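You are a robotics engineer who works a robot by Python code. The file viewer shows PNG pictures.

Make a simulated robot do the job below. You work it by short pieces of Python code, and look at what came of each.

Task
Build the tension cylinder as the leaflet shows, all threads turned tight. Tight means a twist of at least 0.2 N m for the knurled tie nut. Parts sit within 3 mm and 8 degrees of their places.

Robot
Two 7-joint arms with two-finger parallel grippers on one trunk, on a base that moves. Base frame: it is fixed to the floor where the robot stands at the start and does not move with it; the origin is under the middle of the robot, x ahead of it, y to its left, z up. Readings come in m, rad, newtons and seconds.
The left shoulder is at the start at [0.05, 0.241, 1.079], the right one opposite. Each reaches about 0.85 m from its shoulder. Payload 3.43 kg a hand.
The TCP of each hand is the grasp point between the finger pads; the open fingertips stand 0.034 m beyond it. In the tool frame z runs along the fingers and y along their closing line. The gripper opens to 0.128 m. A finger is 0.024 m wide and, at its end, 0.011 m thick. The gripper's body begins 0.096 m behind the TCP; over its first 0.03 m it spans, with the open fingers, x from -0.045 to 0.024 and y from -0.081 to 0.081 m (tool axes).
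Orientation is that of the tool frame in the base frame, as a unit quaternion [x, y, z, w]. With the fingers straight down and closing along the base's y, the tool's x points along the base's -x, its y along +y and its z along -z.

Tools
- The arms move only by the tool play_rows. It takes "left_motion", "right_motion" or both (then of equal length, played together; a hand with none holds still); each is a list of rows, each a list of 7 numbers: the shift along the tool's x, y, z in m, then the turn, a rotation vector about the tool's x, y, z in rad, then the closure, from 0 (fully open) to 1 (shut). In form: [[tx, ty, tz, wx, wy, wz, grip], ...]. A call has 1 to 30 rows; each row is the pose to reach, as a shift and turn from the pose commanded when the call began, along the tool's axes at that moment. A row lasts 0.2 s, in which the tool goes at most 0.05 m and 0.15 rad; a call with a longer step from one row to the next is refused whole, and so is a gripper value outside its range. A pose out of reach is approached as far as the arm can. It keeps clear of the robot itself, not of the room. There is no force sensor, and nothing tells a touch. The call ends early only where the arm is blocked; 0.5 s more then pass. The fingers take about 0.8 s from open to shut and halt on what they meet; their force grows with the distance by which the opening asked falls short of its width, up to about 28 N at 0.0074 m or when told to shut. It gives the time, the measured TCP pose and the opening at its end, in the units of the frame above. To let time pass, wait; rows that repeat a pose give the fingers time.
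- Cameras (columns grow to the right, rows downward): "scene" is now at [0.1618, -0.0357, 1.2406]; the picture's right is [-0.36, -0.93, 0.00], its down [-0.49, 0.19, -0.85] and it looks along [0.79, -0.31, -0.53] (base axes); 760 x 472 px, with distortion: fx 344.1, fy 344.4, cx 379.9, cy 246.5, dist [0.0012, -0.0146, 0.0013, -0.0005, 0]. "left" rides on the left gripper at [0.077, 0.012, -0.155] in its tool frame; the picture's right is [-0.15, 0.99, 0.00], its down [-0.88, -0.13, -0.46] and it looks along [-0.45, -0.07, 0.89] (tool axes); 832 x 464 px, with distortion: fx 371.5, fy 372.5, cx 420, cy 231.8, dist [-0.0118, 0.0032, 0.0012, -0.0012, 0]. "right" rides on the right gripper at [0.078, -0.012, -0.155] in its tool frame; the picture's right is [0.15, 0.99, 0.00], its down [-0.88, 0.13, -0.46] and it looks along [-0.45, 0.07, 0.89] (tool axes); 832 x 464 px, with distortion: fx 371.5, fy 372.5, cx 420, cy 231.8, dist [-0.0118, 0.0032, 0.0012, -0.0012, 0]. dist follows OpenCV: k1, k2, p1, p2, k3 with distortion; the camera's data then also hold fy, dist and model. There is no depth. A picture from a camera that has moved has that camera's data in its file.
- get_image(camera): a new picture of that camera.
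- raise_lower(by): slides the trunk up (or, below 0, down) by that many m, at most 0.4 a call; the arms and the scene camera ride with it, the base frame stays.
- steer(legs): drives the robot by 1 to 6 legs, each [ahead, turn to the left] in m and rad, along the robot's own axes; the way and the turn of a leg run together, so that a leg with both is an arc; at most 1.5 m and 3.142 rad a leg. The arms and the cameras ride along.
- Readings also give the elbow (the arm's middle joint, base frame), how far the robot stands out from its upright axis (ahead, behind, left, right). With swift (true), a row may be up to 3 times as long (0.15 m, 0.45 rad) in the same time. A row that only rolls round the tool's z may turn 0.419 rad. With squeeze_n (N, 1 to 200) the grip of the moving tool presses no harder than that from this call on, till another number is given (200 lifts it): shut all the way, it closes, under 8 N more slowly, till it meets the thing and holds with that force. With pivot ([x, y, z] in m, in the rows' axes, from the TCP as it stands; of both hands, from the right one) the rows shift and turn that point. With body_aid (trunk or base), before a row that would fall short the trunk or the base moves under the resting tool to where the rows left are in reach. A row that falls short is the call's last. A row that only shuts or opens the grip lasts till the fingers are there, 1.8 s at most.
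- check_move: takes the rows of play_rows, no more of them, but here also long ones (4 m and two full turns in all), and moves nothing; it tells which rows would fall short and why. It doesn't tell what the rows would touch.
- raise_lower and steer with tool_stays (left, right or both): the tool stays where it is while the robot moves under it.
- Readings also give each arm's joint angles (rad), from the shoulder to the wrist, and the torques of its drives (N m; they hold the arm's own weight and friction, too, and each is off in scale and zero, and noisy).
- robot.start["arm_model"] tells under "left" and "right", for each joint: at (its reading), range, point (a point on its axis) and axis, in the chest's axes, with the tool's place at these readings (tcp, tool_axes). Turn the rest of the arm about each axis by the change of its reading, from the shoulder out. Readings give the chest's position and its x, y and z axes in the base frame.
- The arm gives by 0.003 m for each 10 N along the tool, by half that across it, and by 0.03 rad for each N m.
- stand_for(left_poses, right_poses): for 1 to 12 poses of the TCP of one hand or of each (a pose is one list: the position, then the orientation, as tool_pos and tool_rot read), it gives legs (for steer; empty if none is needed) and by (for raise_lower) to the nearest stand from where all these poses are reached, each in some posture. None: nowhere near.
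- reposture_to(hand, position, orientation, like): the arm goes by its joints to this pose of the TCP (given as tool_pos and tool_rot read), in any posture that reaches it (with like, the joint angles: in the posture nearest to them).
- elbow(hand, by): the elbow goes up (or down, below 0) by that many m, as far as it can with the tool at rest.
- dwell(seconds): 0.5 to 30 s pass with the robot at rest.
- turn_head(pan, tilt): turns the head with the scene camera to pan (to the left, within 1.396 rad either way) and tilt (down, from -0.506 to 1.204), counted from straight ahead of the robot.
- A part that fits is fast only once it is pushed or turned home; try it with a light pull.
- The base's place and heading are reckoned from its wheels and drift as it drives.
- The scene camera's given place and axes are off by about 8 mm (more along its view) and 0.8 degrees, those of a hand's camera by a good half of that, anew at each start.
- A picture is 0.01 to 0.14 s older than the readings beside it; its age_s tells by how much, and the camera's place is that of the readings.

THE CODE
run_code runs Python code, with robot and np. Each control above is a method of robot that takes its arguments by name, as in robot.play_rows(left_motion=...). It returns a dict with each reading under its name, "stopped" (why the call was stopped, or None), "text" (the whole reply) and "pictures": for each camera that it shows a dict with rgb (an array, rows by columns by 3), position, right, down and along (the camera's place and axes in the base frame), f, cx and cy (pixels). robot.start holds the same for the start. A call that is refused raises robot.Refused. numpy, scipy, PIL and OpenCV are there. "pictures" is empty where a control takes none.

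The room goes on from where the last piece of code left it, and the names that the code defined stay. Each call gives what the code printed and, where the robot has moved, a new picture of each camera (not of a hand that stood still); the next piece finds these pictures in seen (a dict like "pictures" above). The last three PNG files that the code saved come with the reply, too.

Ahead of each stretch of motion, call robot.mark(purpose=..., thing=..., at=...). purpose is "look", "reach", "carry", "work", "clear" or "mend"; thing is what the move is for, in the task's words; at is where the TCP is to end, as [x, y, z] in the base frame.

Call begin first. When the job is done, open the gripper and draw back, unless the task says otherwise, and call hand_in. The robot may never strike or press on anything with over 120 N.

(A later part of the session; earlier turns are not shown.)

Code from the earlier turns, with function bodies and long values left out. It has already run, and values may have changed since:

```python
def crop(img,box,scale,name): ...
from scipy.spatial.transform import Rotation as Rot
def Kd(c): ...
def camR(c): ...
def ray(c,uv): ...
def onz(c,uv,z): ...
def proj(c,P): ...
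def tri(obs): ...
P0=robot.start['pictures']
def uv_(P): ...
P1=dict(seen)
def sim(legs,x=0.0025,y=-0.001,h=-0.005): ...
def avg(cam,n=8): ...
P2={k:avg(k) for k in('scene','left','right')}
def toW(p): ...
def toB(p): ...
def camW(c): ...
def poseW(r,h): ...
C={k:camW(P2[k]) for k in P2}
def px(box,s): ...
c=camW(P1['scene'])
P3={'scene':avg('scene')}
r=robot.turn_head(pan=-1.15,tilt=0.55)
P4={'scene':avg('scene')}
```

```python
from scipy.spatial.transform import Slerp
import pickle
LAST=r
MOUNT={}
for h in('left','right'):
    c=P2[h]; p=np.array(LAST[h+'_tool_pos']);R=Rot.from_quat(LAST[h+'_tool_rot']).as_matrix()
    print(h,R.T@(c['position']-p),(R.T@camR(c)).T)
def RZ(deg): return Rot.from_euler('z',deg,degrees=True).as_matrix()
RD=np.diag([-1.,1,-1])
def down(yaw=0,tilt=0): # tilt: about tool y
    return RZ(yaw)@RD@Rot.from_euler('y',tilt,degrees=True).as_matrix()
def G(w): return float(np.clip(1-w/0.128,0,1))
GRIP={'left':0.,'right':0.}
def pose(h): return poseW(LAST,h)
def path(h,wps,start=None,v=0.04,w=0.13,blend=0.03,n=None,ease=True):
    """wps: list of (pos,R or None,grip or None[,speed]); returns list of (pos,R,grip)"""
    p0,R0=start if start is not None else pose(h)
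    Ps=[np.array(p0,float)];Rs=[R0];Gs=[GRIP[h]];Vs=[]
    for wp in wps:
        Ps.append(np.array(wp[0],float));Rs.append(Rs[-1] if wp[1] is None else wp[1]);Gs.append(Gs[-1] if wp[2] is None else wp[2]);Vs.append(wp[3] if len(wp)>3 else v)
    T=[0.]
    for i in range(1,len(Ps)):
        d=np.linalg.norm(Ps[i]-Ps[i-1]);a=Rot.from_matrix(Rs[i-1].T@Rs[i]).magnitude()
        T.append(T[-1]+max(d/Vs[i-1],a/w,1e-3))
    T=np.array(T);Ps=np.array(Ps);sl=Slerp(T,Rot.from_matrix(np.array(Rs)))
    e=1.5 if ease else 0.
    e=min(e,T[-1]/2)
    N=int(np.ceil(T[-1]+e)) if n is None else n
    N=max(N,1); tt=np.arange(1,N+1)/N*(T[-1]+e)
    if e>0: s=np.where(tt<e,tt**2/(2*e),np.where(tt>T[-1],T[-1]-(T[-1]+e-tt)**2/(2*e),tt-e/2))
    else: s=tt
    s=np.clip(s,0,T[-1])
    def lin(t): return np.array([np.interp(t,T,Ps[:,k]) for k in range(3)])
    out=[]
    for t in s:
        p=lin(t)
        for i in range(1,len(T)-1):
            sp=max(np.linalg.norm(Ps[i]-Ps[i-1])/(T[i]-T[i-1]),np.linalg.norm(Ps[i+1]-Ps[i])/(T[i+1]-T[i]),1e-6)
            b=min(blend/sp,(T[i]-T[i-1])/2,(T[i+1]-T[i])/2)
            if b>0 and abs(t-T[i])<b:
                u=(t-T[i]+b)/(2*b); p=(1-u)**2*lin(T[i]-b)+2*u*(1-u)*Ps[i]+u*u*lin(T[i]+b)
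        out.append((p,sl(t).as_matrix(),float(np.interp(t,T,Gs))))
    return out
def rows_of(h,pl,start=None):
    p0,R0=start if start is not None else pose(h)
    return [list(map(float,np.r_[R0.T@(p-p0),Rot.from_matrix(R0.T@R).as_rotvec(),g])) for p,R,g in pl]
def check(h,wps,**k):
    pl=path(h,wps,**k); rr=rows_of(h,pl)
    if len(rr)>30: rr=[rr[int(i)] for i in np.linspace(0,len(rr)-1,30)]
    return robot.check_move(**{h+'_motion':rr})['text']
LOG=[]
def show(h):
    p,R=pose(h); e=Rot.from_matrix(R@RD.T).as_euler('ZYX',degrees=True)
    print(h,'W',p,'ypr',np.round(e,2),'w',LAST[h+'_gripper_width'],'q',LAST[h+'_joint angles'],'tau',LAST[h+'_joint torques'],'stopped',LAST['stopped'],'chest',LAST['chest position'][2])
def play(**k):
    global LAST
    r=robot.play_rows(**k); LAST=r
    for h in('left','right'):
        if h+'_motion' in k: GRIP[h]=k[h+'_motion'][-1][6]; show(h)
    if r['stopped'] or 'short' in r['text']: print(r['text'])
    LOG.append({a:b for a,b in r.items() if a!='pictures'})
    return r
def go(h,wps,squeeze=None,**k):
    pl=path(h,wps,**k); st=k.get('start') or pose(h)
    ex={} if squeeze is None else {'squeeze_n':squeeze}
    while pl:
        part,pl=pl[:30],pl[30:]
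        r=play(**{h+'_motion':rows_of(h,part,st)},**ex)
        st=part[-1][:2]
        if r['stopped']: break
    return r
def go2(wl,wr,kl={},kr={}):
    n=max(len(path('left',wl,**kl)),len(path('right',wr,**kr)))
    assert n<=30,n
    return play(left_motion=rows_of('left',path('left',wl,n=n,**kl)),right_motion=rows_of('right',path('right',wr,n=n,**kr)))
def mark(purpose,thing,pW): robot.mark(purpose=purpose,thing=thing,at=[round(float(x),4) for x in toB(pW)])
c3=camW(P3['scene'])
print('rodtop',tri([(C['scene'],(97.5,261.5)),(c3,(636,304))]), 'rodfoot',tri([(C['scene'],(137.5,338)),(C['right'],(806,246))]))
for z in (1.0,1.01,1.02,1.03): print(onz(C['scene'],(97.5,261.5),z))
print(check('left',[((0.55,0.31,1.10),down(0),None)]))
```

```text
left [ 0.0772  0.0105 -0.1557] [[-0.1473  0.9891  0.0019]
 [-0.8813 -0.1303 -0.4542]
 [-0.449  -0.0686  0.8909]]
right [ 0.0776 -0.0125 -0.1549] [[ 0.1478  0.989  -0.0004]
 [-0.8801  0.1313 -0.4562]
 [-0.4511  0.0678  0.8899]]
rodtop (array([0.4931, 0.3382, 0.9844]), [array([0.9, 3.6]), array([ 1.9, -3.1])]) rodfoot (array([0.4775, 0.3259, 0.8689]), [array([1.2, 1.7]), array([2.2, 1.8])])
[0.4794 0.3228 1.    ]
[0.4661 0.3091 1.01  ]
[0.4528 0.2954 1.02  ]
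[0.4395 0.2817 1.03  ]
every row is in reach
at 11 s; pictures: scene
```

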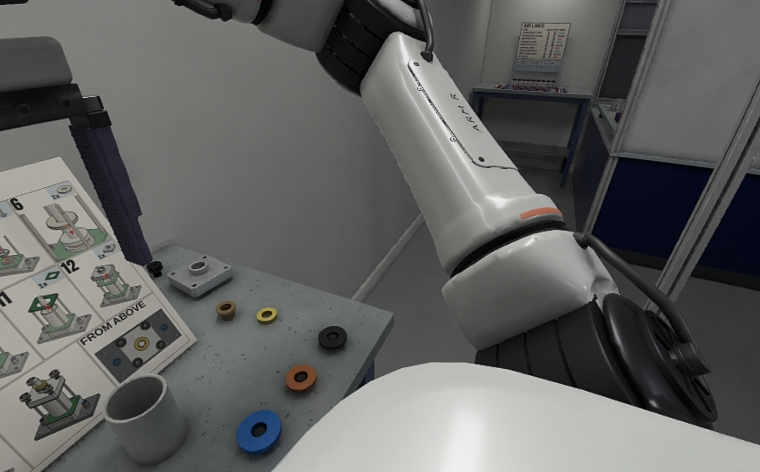

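```python
mark('reach','first fitting',(0.57,0.36,1.10))
r=go('left',[((0.57,0.36,1.10),down(0),G(0.04))])
LAST=robot.turn_head(pan=0.15,tilt=0.7)
VIEWS=[]
def snap(cams=('left','right','scene'),n=6,tag=''):
    out={}
    for k in cams:
        c=camW(avg(k,n)); c['cam']=k; c['tag']=tag
        if k!='scene': c['w']=LAST[k+'_gripper_width']; c['q']=LAST[k+'_joint angles']; c['tool']=pose(k)
        c['id']=len(VIEWS); VIEWS.append(c); out[k]=c
    print({k:c['id'] for k,c in out.items()})
    return out
for k in('left','right','scene'):
    c=C[k];c['cam']=k;c['tag']='P2';c['id']=len(VIEWS);c['w']=0.128;VIEWS.append(c)
S=snap(('left','scene'))
crop(S['left']['rgb'],(130,150,460,380),4.5,'a.png')
```

```text
left W [0.5689 0.3587 1.0998] ypr [ 0.05  0.05 -0.25] w 0.0397 q [2.122, 0.496, -1.874, 0.62, 1.883, -1.946, 0.11] tau [15.09, -0.95, 3.18, -1.59, -0.16, 0.15, 0.03] stopped None chest 1.078
{'left': 3, 'scene': 4}
at 15 s; pictures: scene, left, a.png
```

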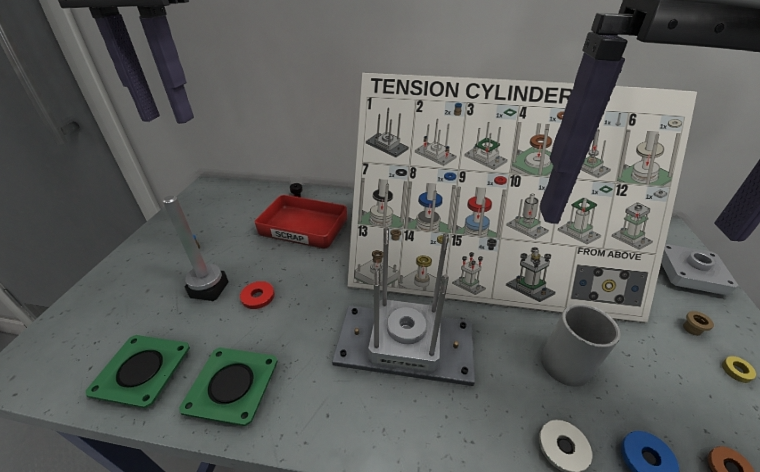

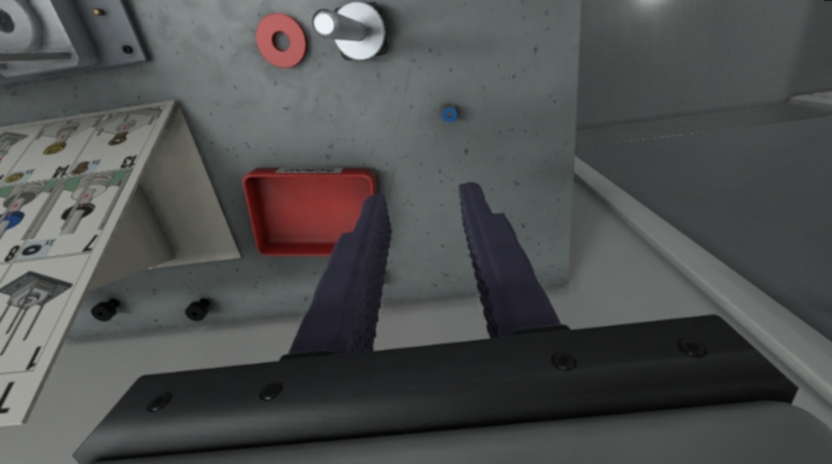

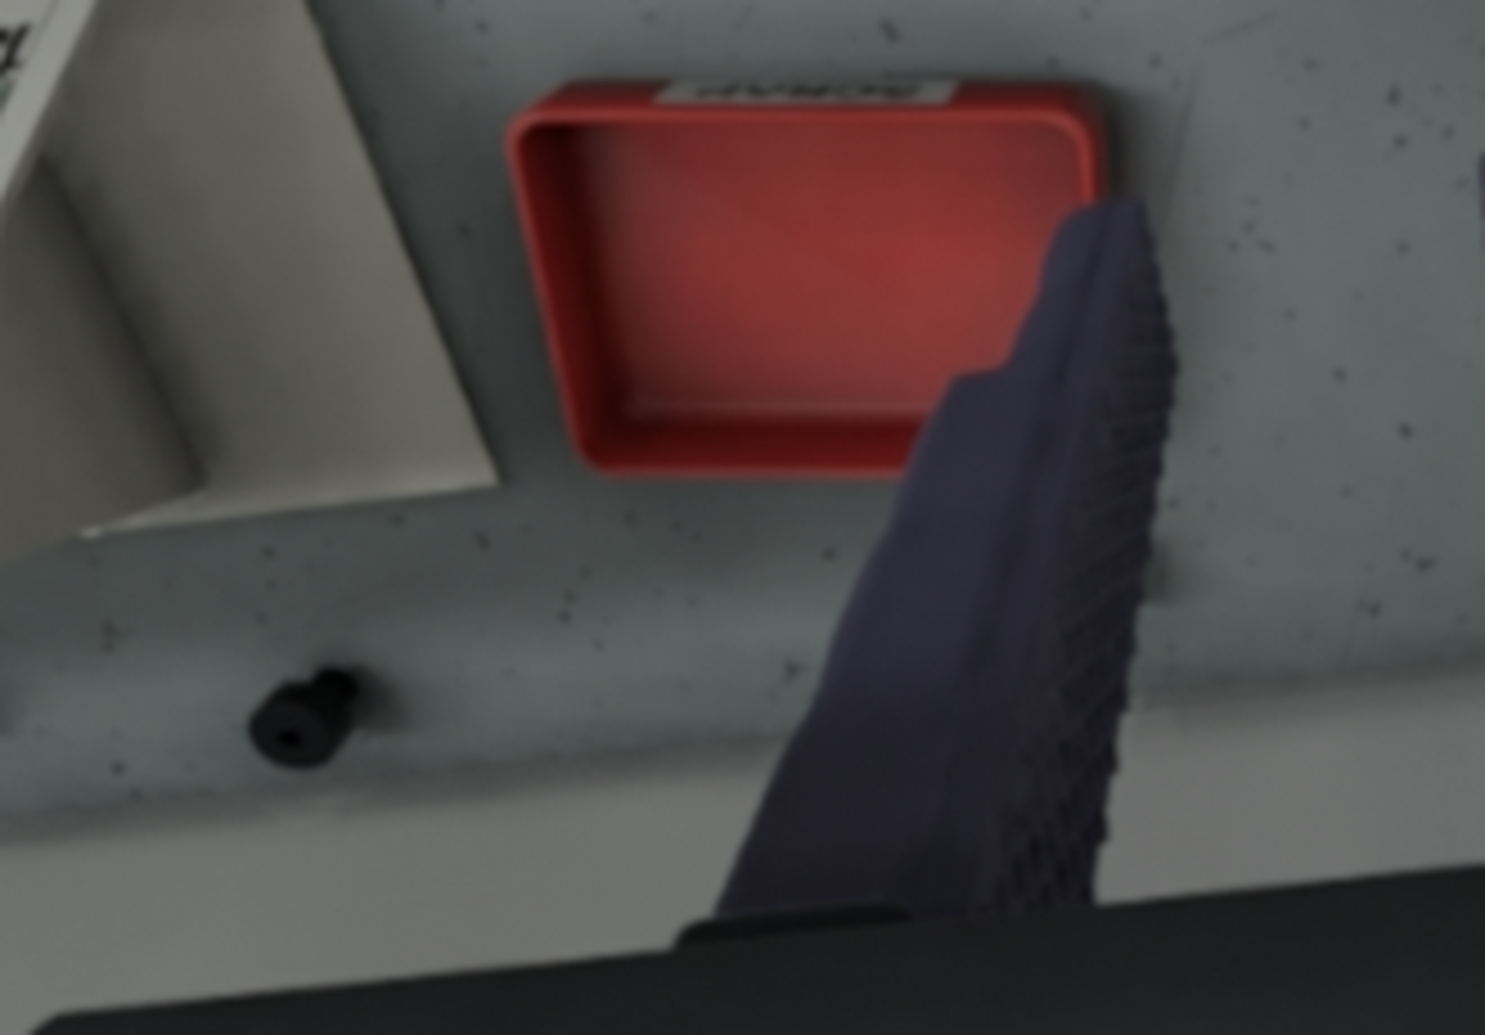

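```python
c=S['left']
crop(c['rgb'],(0,90,260,440),4,'a.png')
for n,u,z in [('nutC top',(194.5,312),.876),('nutC foot',(204.5,301.5),.85),('nutD top',(100,312.5),.876),('nutD foot',(114,303),.85),('leaf floor BL',(240,257),.85),('leaf floor FL',(177,101),.85),('prop foot back',(175,258),.852),('wall1',(70,340),.85),('wall2',(440,297),.85),('wall3',(568,285),.85),('fit',(450,115),.872),('fitfoot',(449,109),.85),('tray1',(243,177),.875),('tray2',(376,170),.875),('tray3',(258,254),.875)]:
    print(n,onz(c,u,z))
print('leaf top-left',tri([(c,(22,423)),(C['scene'],(299,121.5))]))
print('nutA',proj(c,(0.75,0.28,0.86)))
```

```text
nutC top [0.7584 0.0323 0.876 ]
nutC foot [0.7615 0.0305 0.85  ]
nutD top [ 0.7415 -0.091   0.876 ]
nutD foot [ 0.746  -0.0944  0.85  ]
leaf floor BL [0.7008 0.1045 0.85  ]
leaf floor FL [0.5095 0.1081 0.85  ]
prop foot back [0.6892 0.0229 0.852 ]
wall1 [ 0.7996 -0.1936  0.85  ]
wall2 [0.7999 0.3495 0.85  ]
wall3 [0.8048 0.5202 0.85  ]
fit [0.5614 0.3877 0.872 ]
fitfoot [0.5591 0.3884 0.85  ]
tray1 [0.5926 0.1604 0.875 ]
tray2 [0.6058 0.3035 0.875 ]
tray3 [0.687  0.1436 0.875 ]
leaf top-left (array([0.653 , 0.1094, 1.1126]), [array([ 4.3, -4.8]), array([ 0.5, -2. ])])
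nutA [381.6614 276.8288]
at 15 s; pictures: a.png
```

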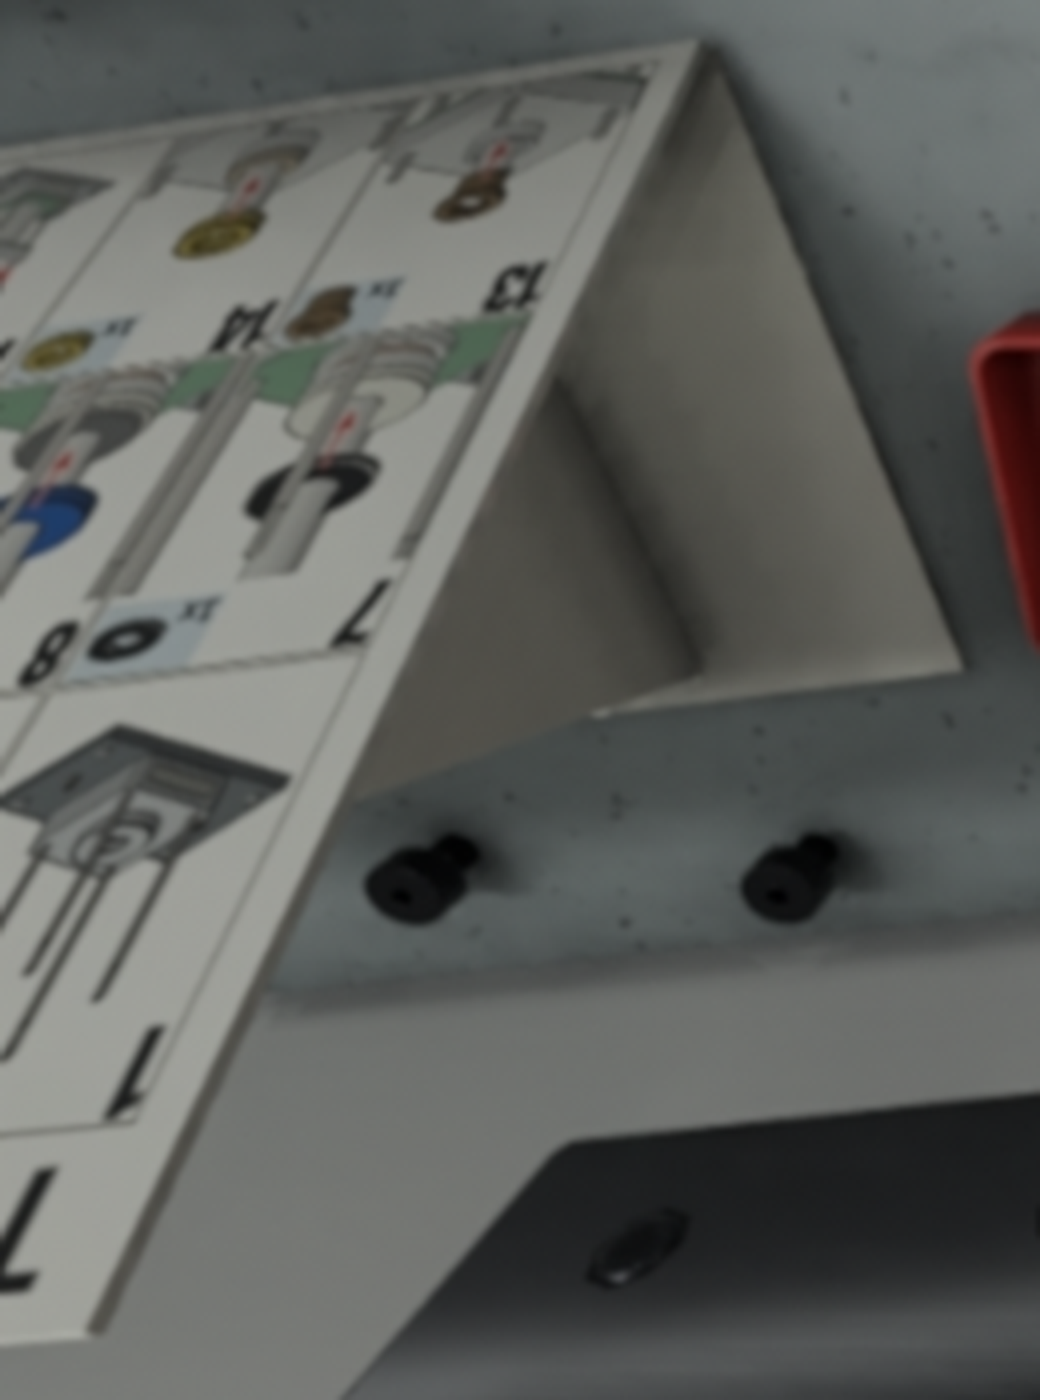

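```python
def bright(img,g=0.6): return (255*(img/255.)**g).astype(np.uint8)
crop(bright(P2['right']['rgb']),(0,90,200,330),5,'a.png')
crop(bright(S['left']['rgb']),(520,60,832,400),4,'b.png')
crop(bright(P4['scene']['rgb']),(130,170,480,400),4,'c.png')
```

```text
at 15 s; pictures: a.png, b.png, c.png
```

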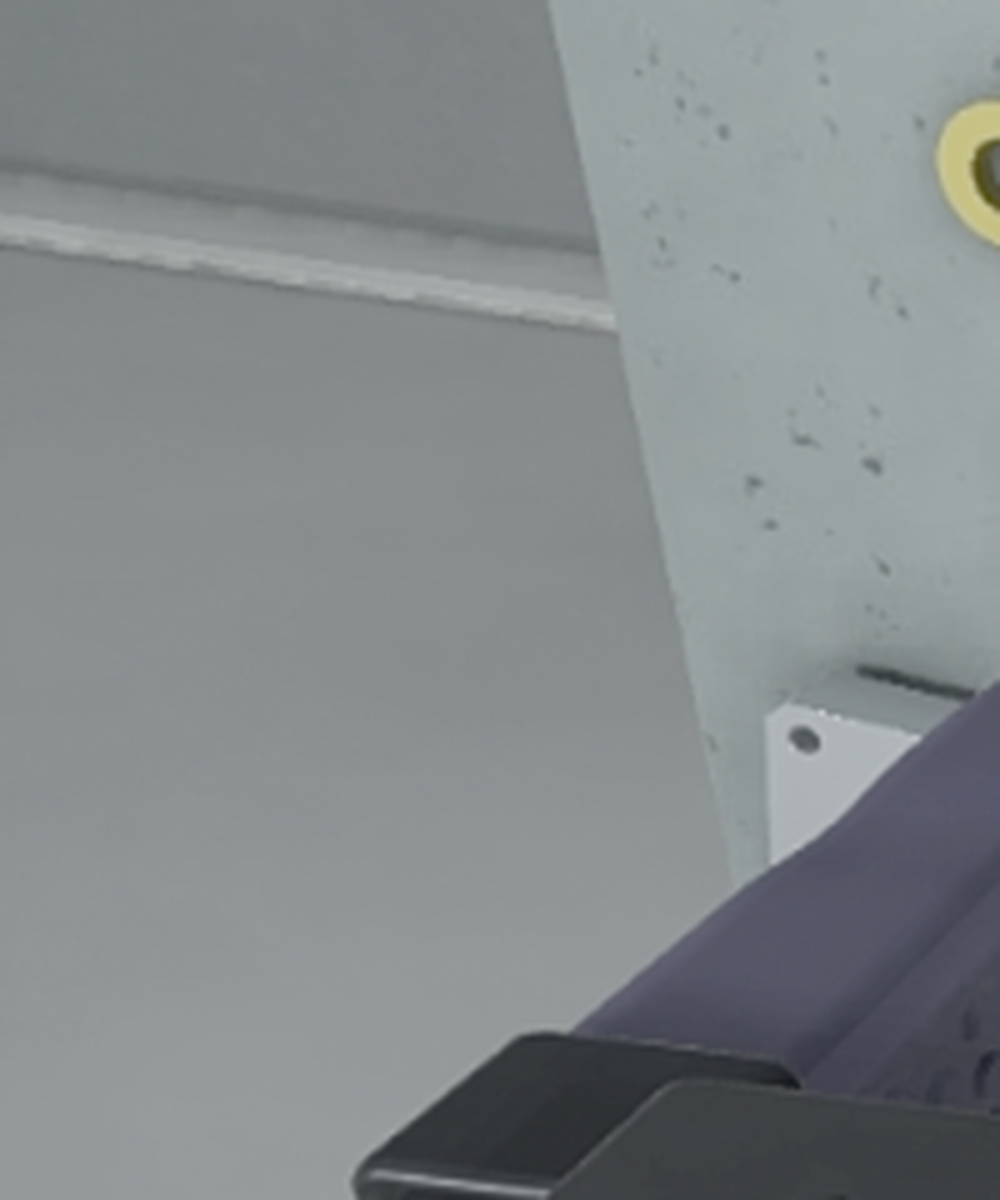

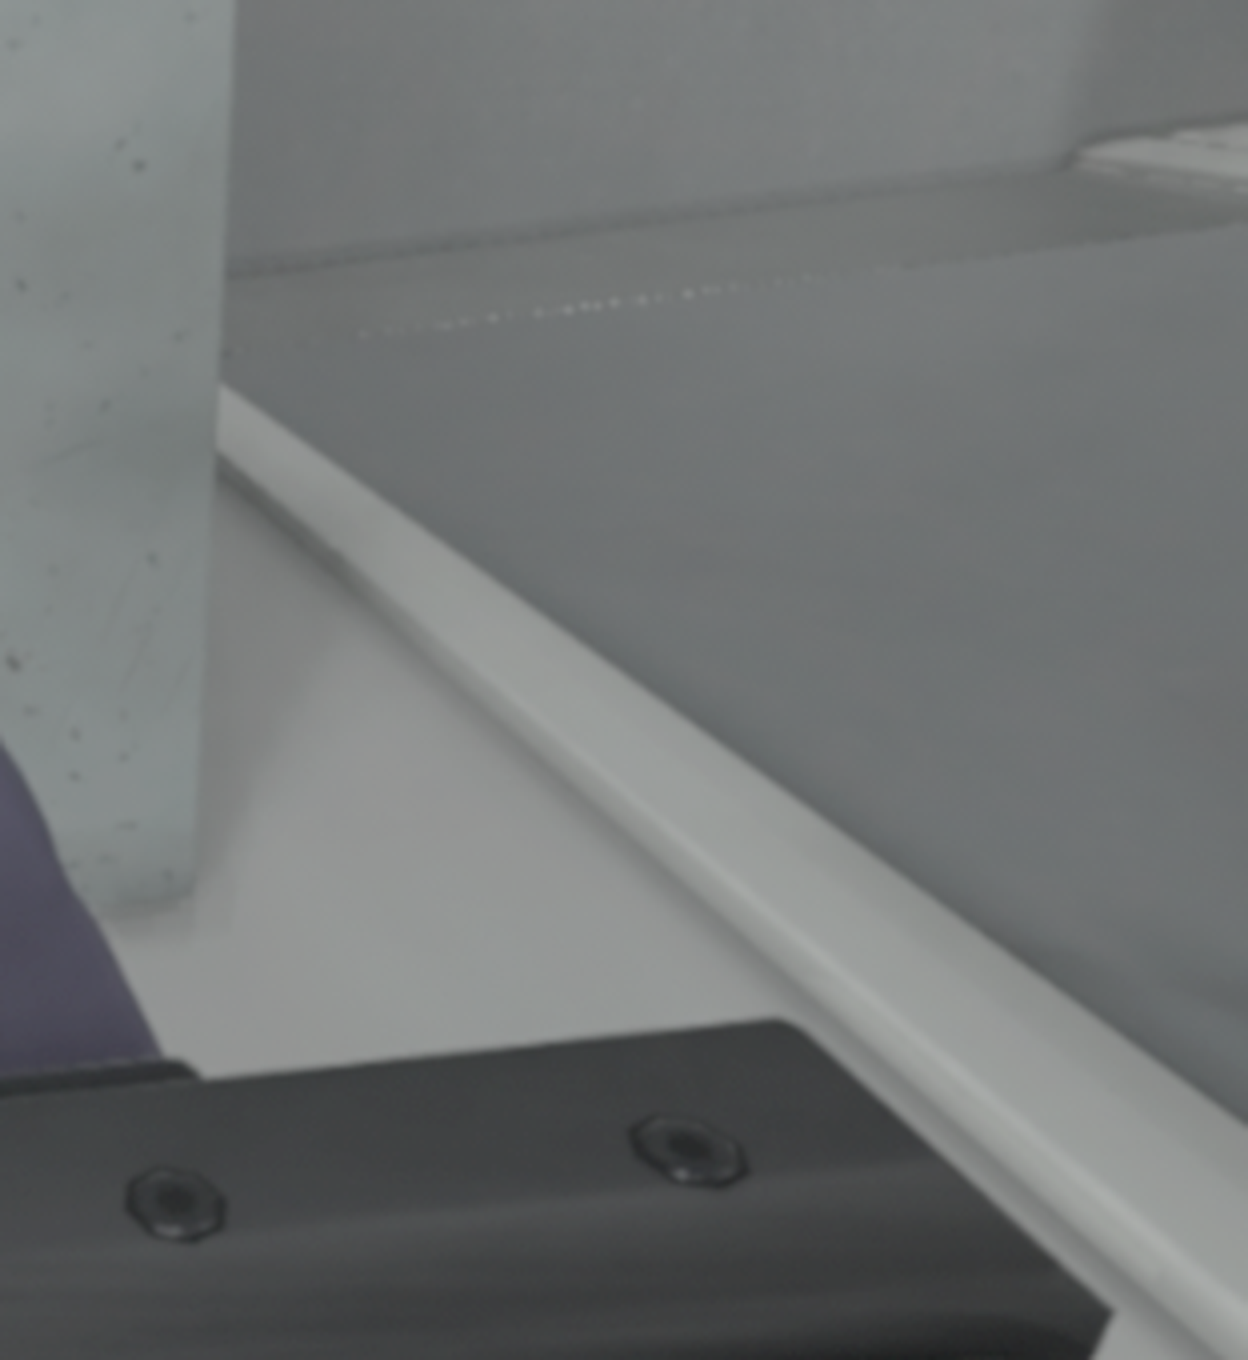

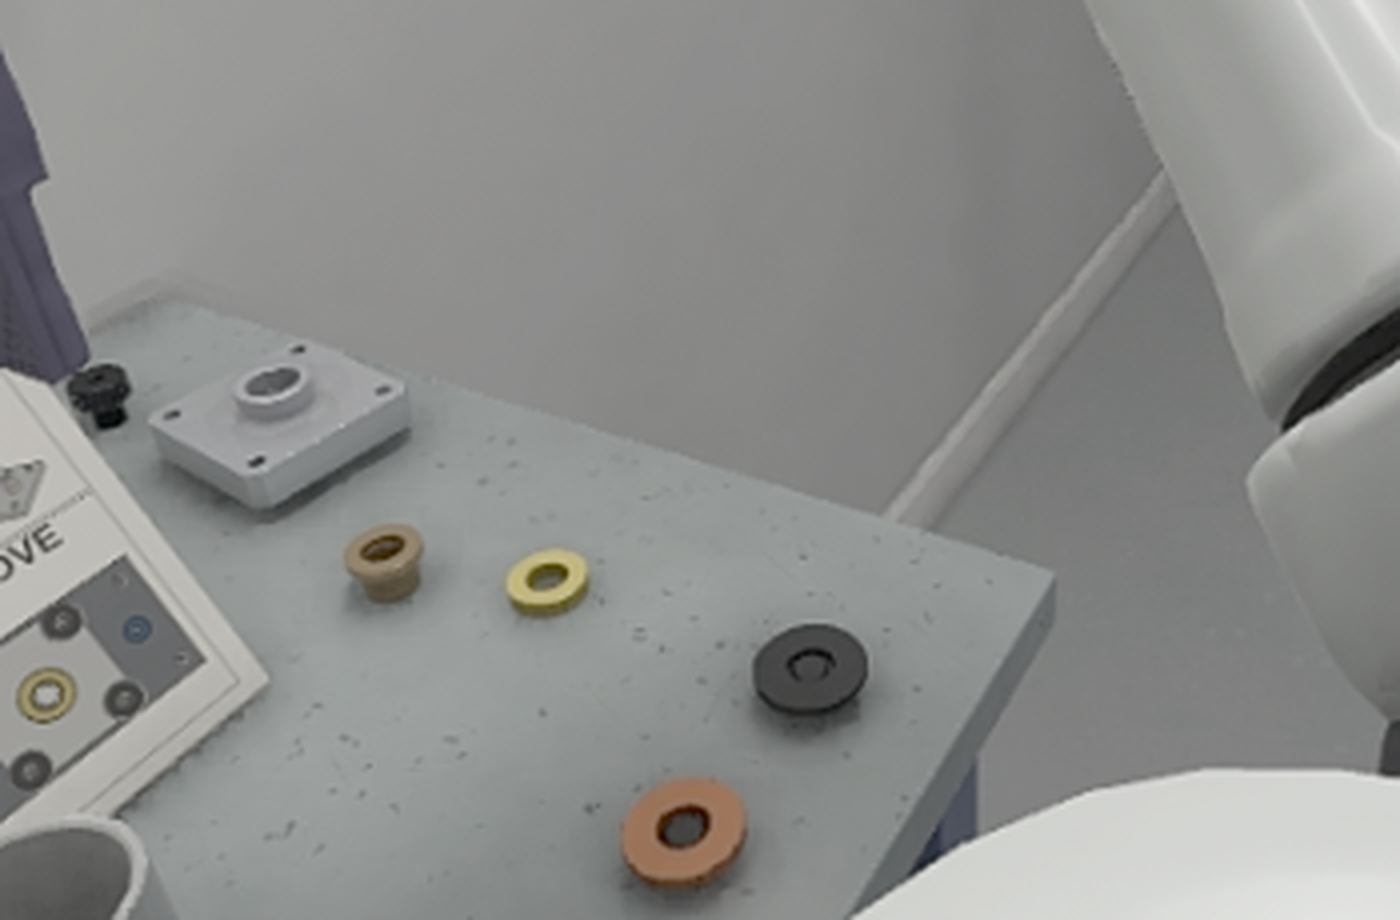

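```python
a=px((0,90),5)
print('skirt floor',onz(C['right'],a(0,168),0),onz(C['right'],a(598,255),0))
for z in(0.08,0.1,0.12): print('skirt top back',z,onz(C['right'],a(0,247),z),onz(C['right'],a(615,332),z),'top front',onz(C['right'],a(0,213),z))
b=px((520,60),4)
print('door floor',onz(S['left'],b(228,278),0),onz(S['left'],b(1060,170),0), onz(S['left'],b(1075,150),0))
def onx(c,uv,x):
    v=ray(c,uv); o=np.array(c['position'],float); return o+v*((x-o[0])/v[...,0])
c0=camW(P0['scene'])
crop(bright(P0['scene']['rgb']),(520,370,760,472),5,'a.png')
c=camW(P4['scene']); d=px((130,170),4)
print(onz(c,d(935,530),0),onz(c,d(1178,205),0))
crop(bright(P3['scene']['rgb']),(600,0,760,320),4,'b.png')
crop(bright(P2['scene']['rgb']),(470,0,760,270),4,'c.png')
```

```text
skirt floor [ 0.7713 -1.5243  0.    ] [ 0.774  -1.1416  0.    ]
skirt top back 0.08 [ 0.7954 -1.4564  0.08  ] [ 0.796 -1.08   0.08 ] top front [ 0.7727 -1.4487  0.08  ]
skirt top back 0.1 [ 0.7875 -1.4347  0.1   ] [ 0.7881 -1.0647  0.1   ] top front [ 0.7652 -1.4271  0.1   ]
skirt top back 0.12 [ 0.7796 -1.413   0.12  ] [ 0.7802 -1.0493  0.12  ] top front [ 0.7577 -1.4055  0.12  ]
door floor [0.8254 0.8439 0.    ] [0.8323 1.5121 0.    ] [0.8178 1.5197 0.    ]
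[ 0.7797 -1.369   0.    ] [ 0.774  -2.4256  0.    ]
at 15 s; pictures: a.png, b.png, c.png
```

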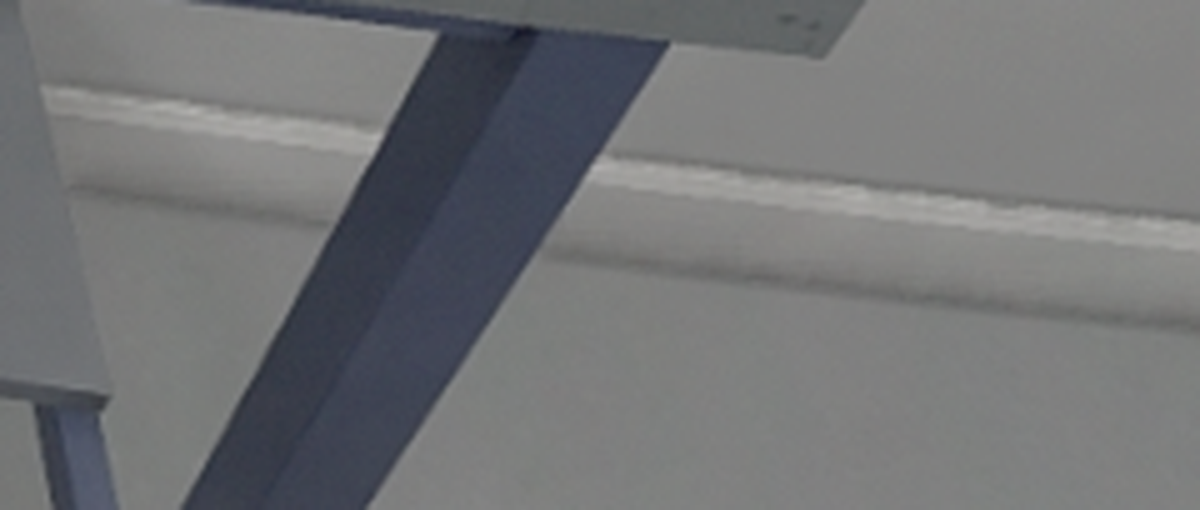

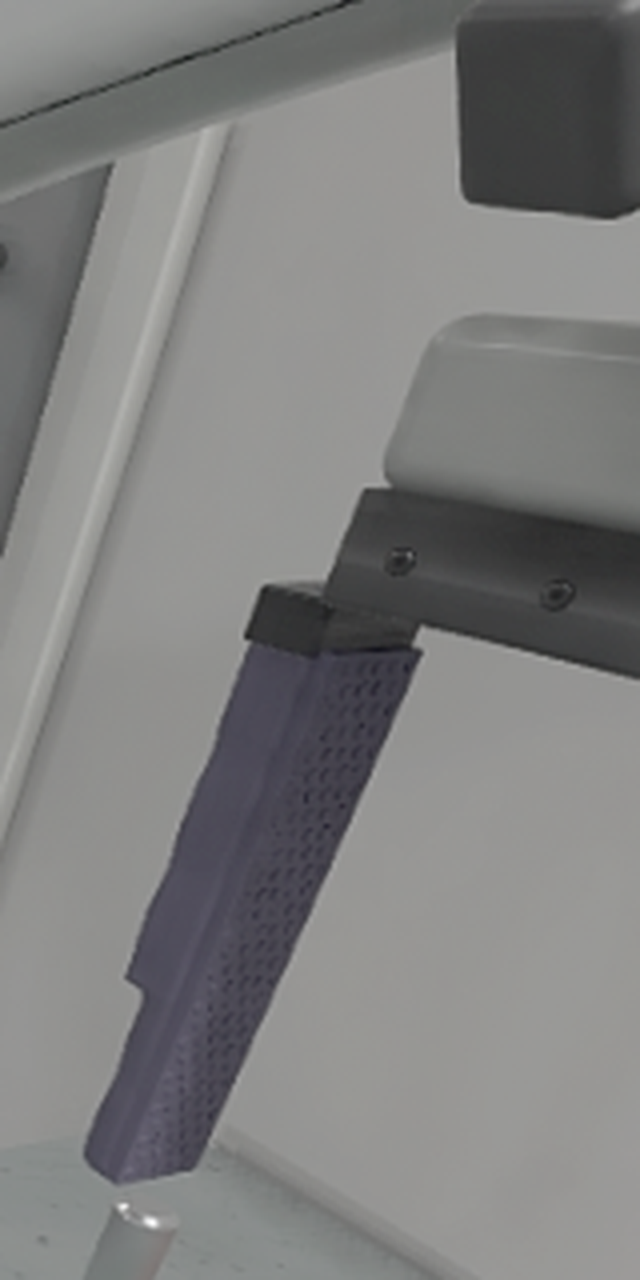

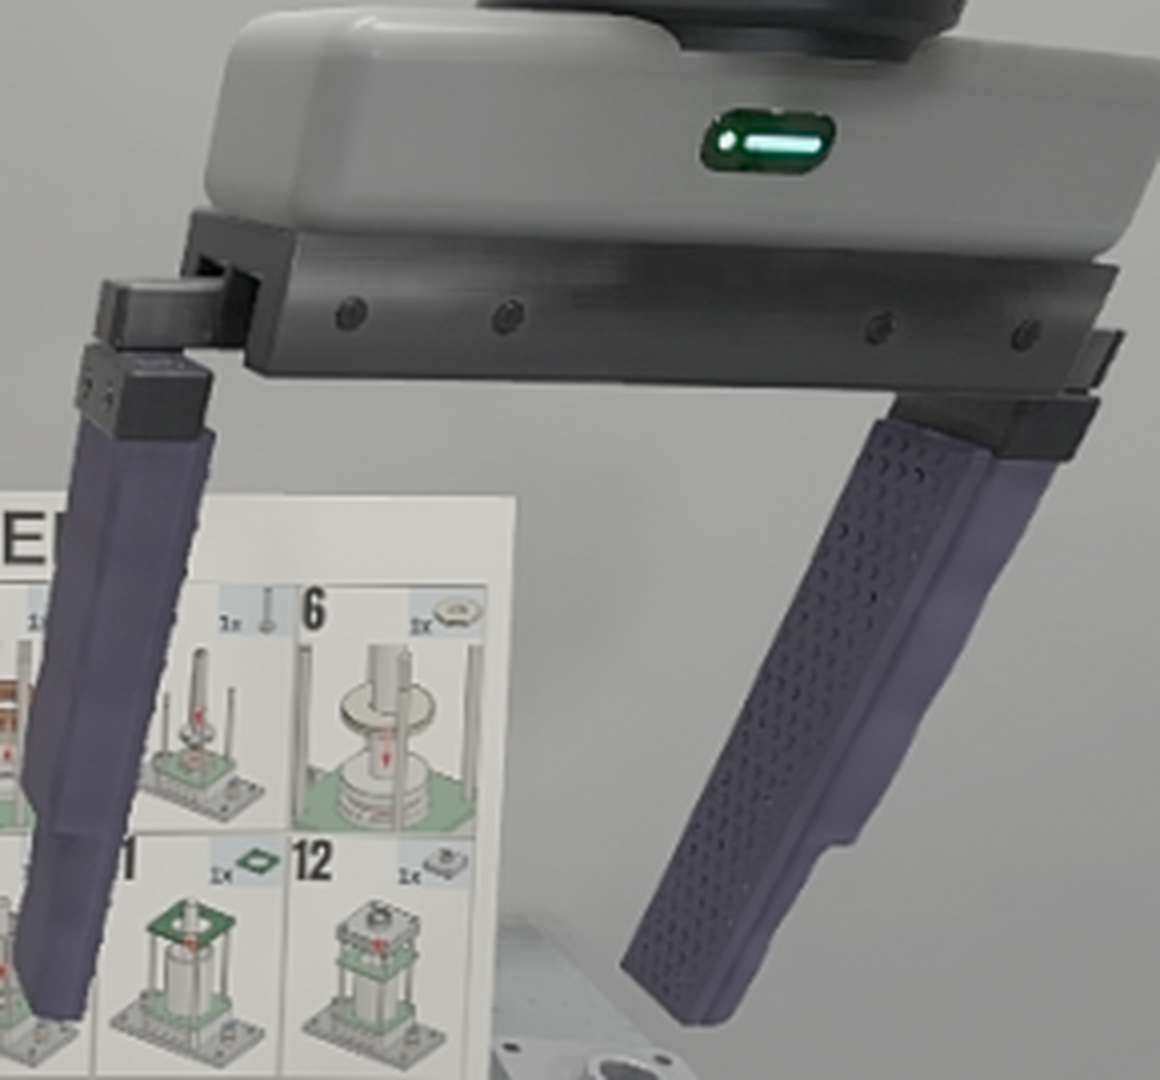

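```python
def tcp(tip,R): return np.array(tip,float)-0.034*R[:,2]
Rf=down(-90,-12)
wl=[(tcp((0.560,0.388,0.915),Rf),Rf,G(0.036))]
wr=[((0.47,-0.42,1.09),down(0,-8),G(0.06)),((0.585,-0.50,1.05),down(0,-15),G(0.036))]
print(check('left',wl));print(check('right',wr))
mark('reach','the two fittings',wl[-1][0])
r=go2(wl,wr)
S=snap()
```

```text
every row is in reach
right hand would fall short: row 10, 11, 12 (row 10: joint 7 at its end (1 is at the shoulder); short by 0.009 m and 0.0 rad; another posture of the arm reaches the last pose; with body_aid the robot looks for a place from which the rows are in reach)
left W [0.5619 0.3928 0.9634] ypr [-81.05 -10.87  -1.15] w 0.0368 q [1.871, 0.827, -1.731, 0.958, 1.89, -1.7, -1.262] tau [14.17, -1.44, 5.33, -0.79, 0.06, 0.12, -0.01] stopped None chest 1.0778
right W [ 0.5398 -0.469   1.0662] ypr [  0.14 -12.06  -0.17] w 0.0418 q [2.016, 0.969, -1.548, 1.091, -1.555, 1.824, -3.018] tau [11.26, -4.77, 6.4, 0.92, -0.16, -0.16, -0.01] stopped None chest 1.0778
t: 17.9
left_tool_pos: [1.001, 0.0423, 0.9634]
left_tool_rot: [0.824, 0.559, -0.084, 0.045]
left_gripper_width: 0.0368
left_joint angles: [1.871, 0.827, -1.731, 0.958, 1.89, -1.7, -1.262]
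left_joint torques: [14.17, -1.44, 5.33, -0.79, 0.06, 0.12, -0.01]
left_elbow: [0.7745, 0.2456, 1.1423]
right_tool_pos: [0.544, -0.6887, 1.0662]
right_tool_rot: [0.261, 0.96, -0.029, 0.101]
right_gripper_width: 0.0418
right_joint angles: [2.016, 0.969, -1.548, 1.091, -1.555, 1.824, -3.018]
right_joint torques: [11.26, -4.77, 6.4, 0.92, -0.16, -0.16, -0.01]
right_elbow: [0.2626, -0.5436, 1.1633]
right hand out of reach, approached as far as the arm can: row 12 (row 12: joint 7 at its end (1 is at the shoulder); short by 0.022 m and 0.017 rad)
left joints allow a turn about the tool's z of: [1.745, -4.363]
right joints allow a turn about the tool's z of: [5.934, 0.0]
trunk travel left (down, up): [-0.25, 0.151]
robot x, y, heading: [0.3174, -0.0105, -0.533]
stands out: [0.63, 0.28, 0.525, 0.544]
chest position: [0.3152, -0.0102, 1.0778]
chest axes: [[0.8615, -0.5077, 0.0], [0.5077, 0.8615, 0.0], [0.0, 0.0, 1.0]]
head pan, tilt: [0.15, 0.7]
{'left': 5, 'right': 6, 'scene': 7}
at 18 s; pictures: scene, right, left
```

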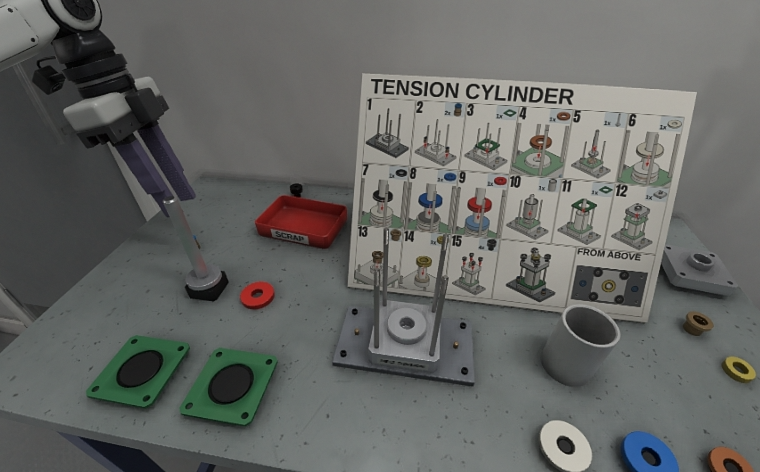

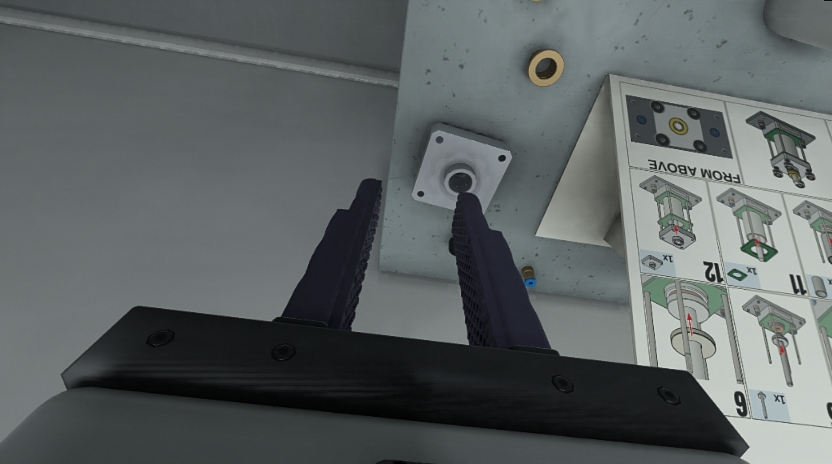

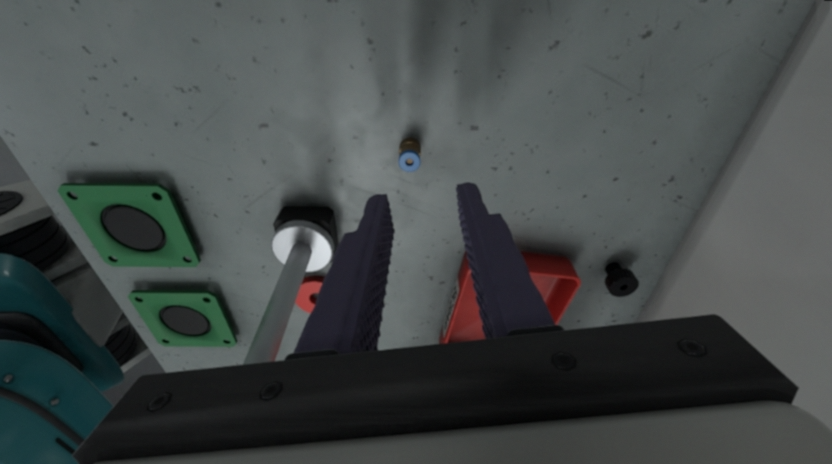

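```python
c=S['right']
print('fit2',onz(c,(531,283),.872),onz(c,(527.5,270),.85),'floorBR',onz(c,(535,236),.852),'prop',onz(c,(604,240),.852),'FR',onz(c,(610,74),.852),'table BR',onz(c,(380,271),.85),onz(c,(628,303),.85))
crop(bright(S['left']['rgb']),(0,150,200,464),4,'a.png')
crop(c['rgb'],(400,110,660,320),5,'b.png')
crop(bright(S['scene']['rgb'],.7),(0,0,220,240),5,'c.png')
c=S['left']
for u in [(123,378),(60,290),(20,256),(110,405),(0,200),(60,240),(120,345)]:
    print(u,[np.round(onz(c,u,z),3) for z in(0.85,0.7,0.5,0.3,0.1)])
```

```text
fit2 [ 0.7565 -0.3002  0.872 ] [ 0.7553 -0.3009  0.85  ] floorBR [ 0.6967 -0.3116  0.852 ] prop [ 0.6884 -0.2275  0.852 ] FR [ 0.5055 -0.3084  0.852 ] table BR [ 0.7916 -0.4932  0.85  ] [ 0.793  -0.1411  0.85  ]
(123, 378) [array([0.202, 0.076, 0.85 ]), array([-0.013, -0.177,  0.7  ]), array([-0.299, -0.514,  0.5  ]), array([-0.586, -0.851,  0.3  ]), array([-0.872, -1.188,  0.1  ])]
(60, 290) [array([0.216, 0.232, 0.85 ]), array([0.01 , 0.072, 0.7  ]), array([-0.265, -0.141,  0.5  ]), array([-0.54 , -0.354,  0.3  ]), array([-0.815, -0.567,  0.1  ])]
(20, 256) [array([0.206, 0.276, 0.85 ]), array([-0.006,  0.142,  0.7  ]), array([-0.289, -0.036,  0.5  ]), array([-0.572, -0.213,  0.3  ]), array([-0.855, -0.391,  0.1  ])]
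(110, 405) [array([0.153, 0.011, 0.85 ]), array([-0.091, -0.282,  0.7  ]), array([-0.417, -0.671,  0.5  ]), array([-0.742, -1.061,  0.3  ]), array([-1.068, -1.45 ,  0.1  ])]
(0, 200) [array([0.229, 0.336, 0.85 ]), array([0.03 , 0.238, 0.7  ]), array([-0.234,  0.107,  0.5  ]), array([-0.499, -0.023,  0.3  ]), array([-0.764, -0.153,  0.1  ])]
(60, 240) [array([0.252, 0.294, 0.85 ]), array([0.068, 0.172, 0.7  ]), array([-0.178,  0.009,  0.5  ]), array([-0.424, -0.155,  0.3  ]), array([-0.67 , -0.318,  0.1  ])]
(120, 345) [array([0.231, 0.143, 0.85 ]), array([ 0.033, -0.069,  0.7  ]), array([-0.23 , -0.353,  0.5  ]), array([-0.493, -0.637,  0.3  ]), array([-0.756, -0.921,  0.1  ])]
at 18 s; pictures: a.png, b.png, c.png
```

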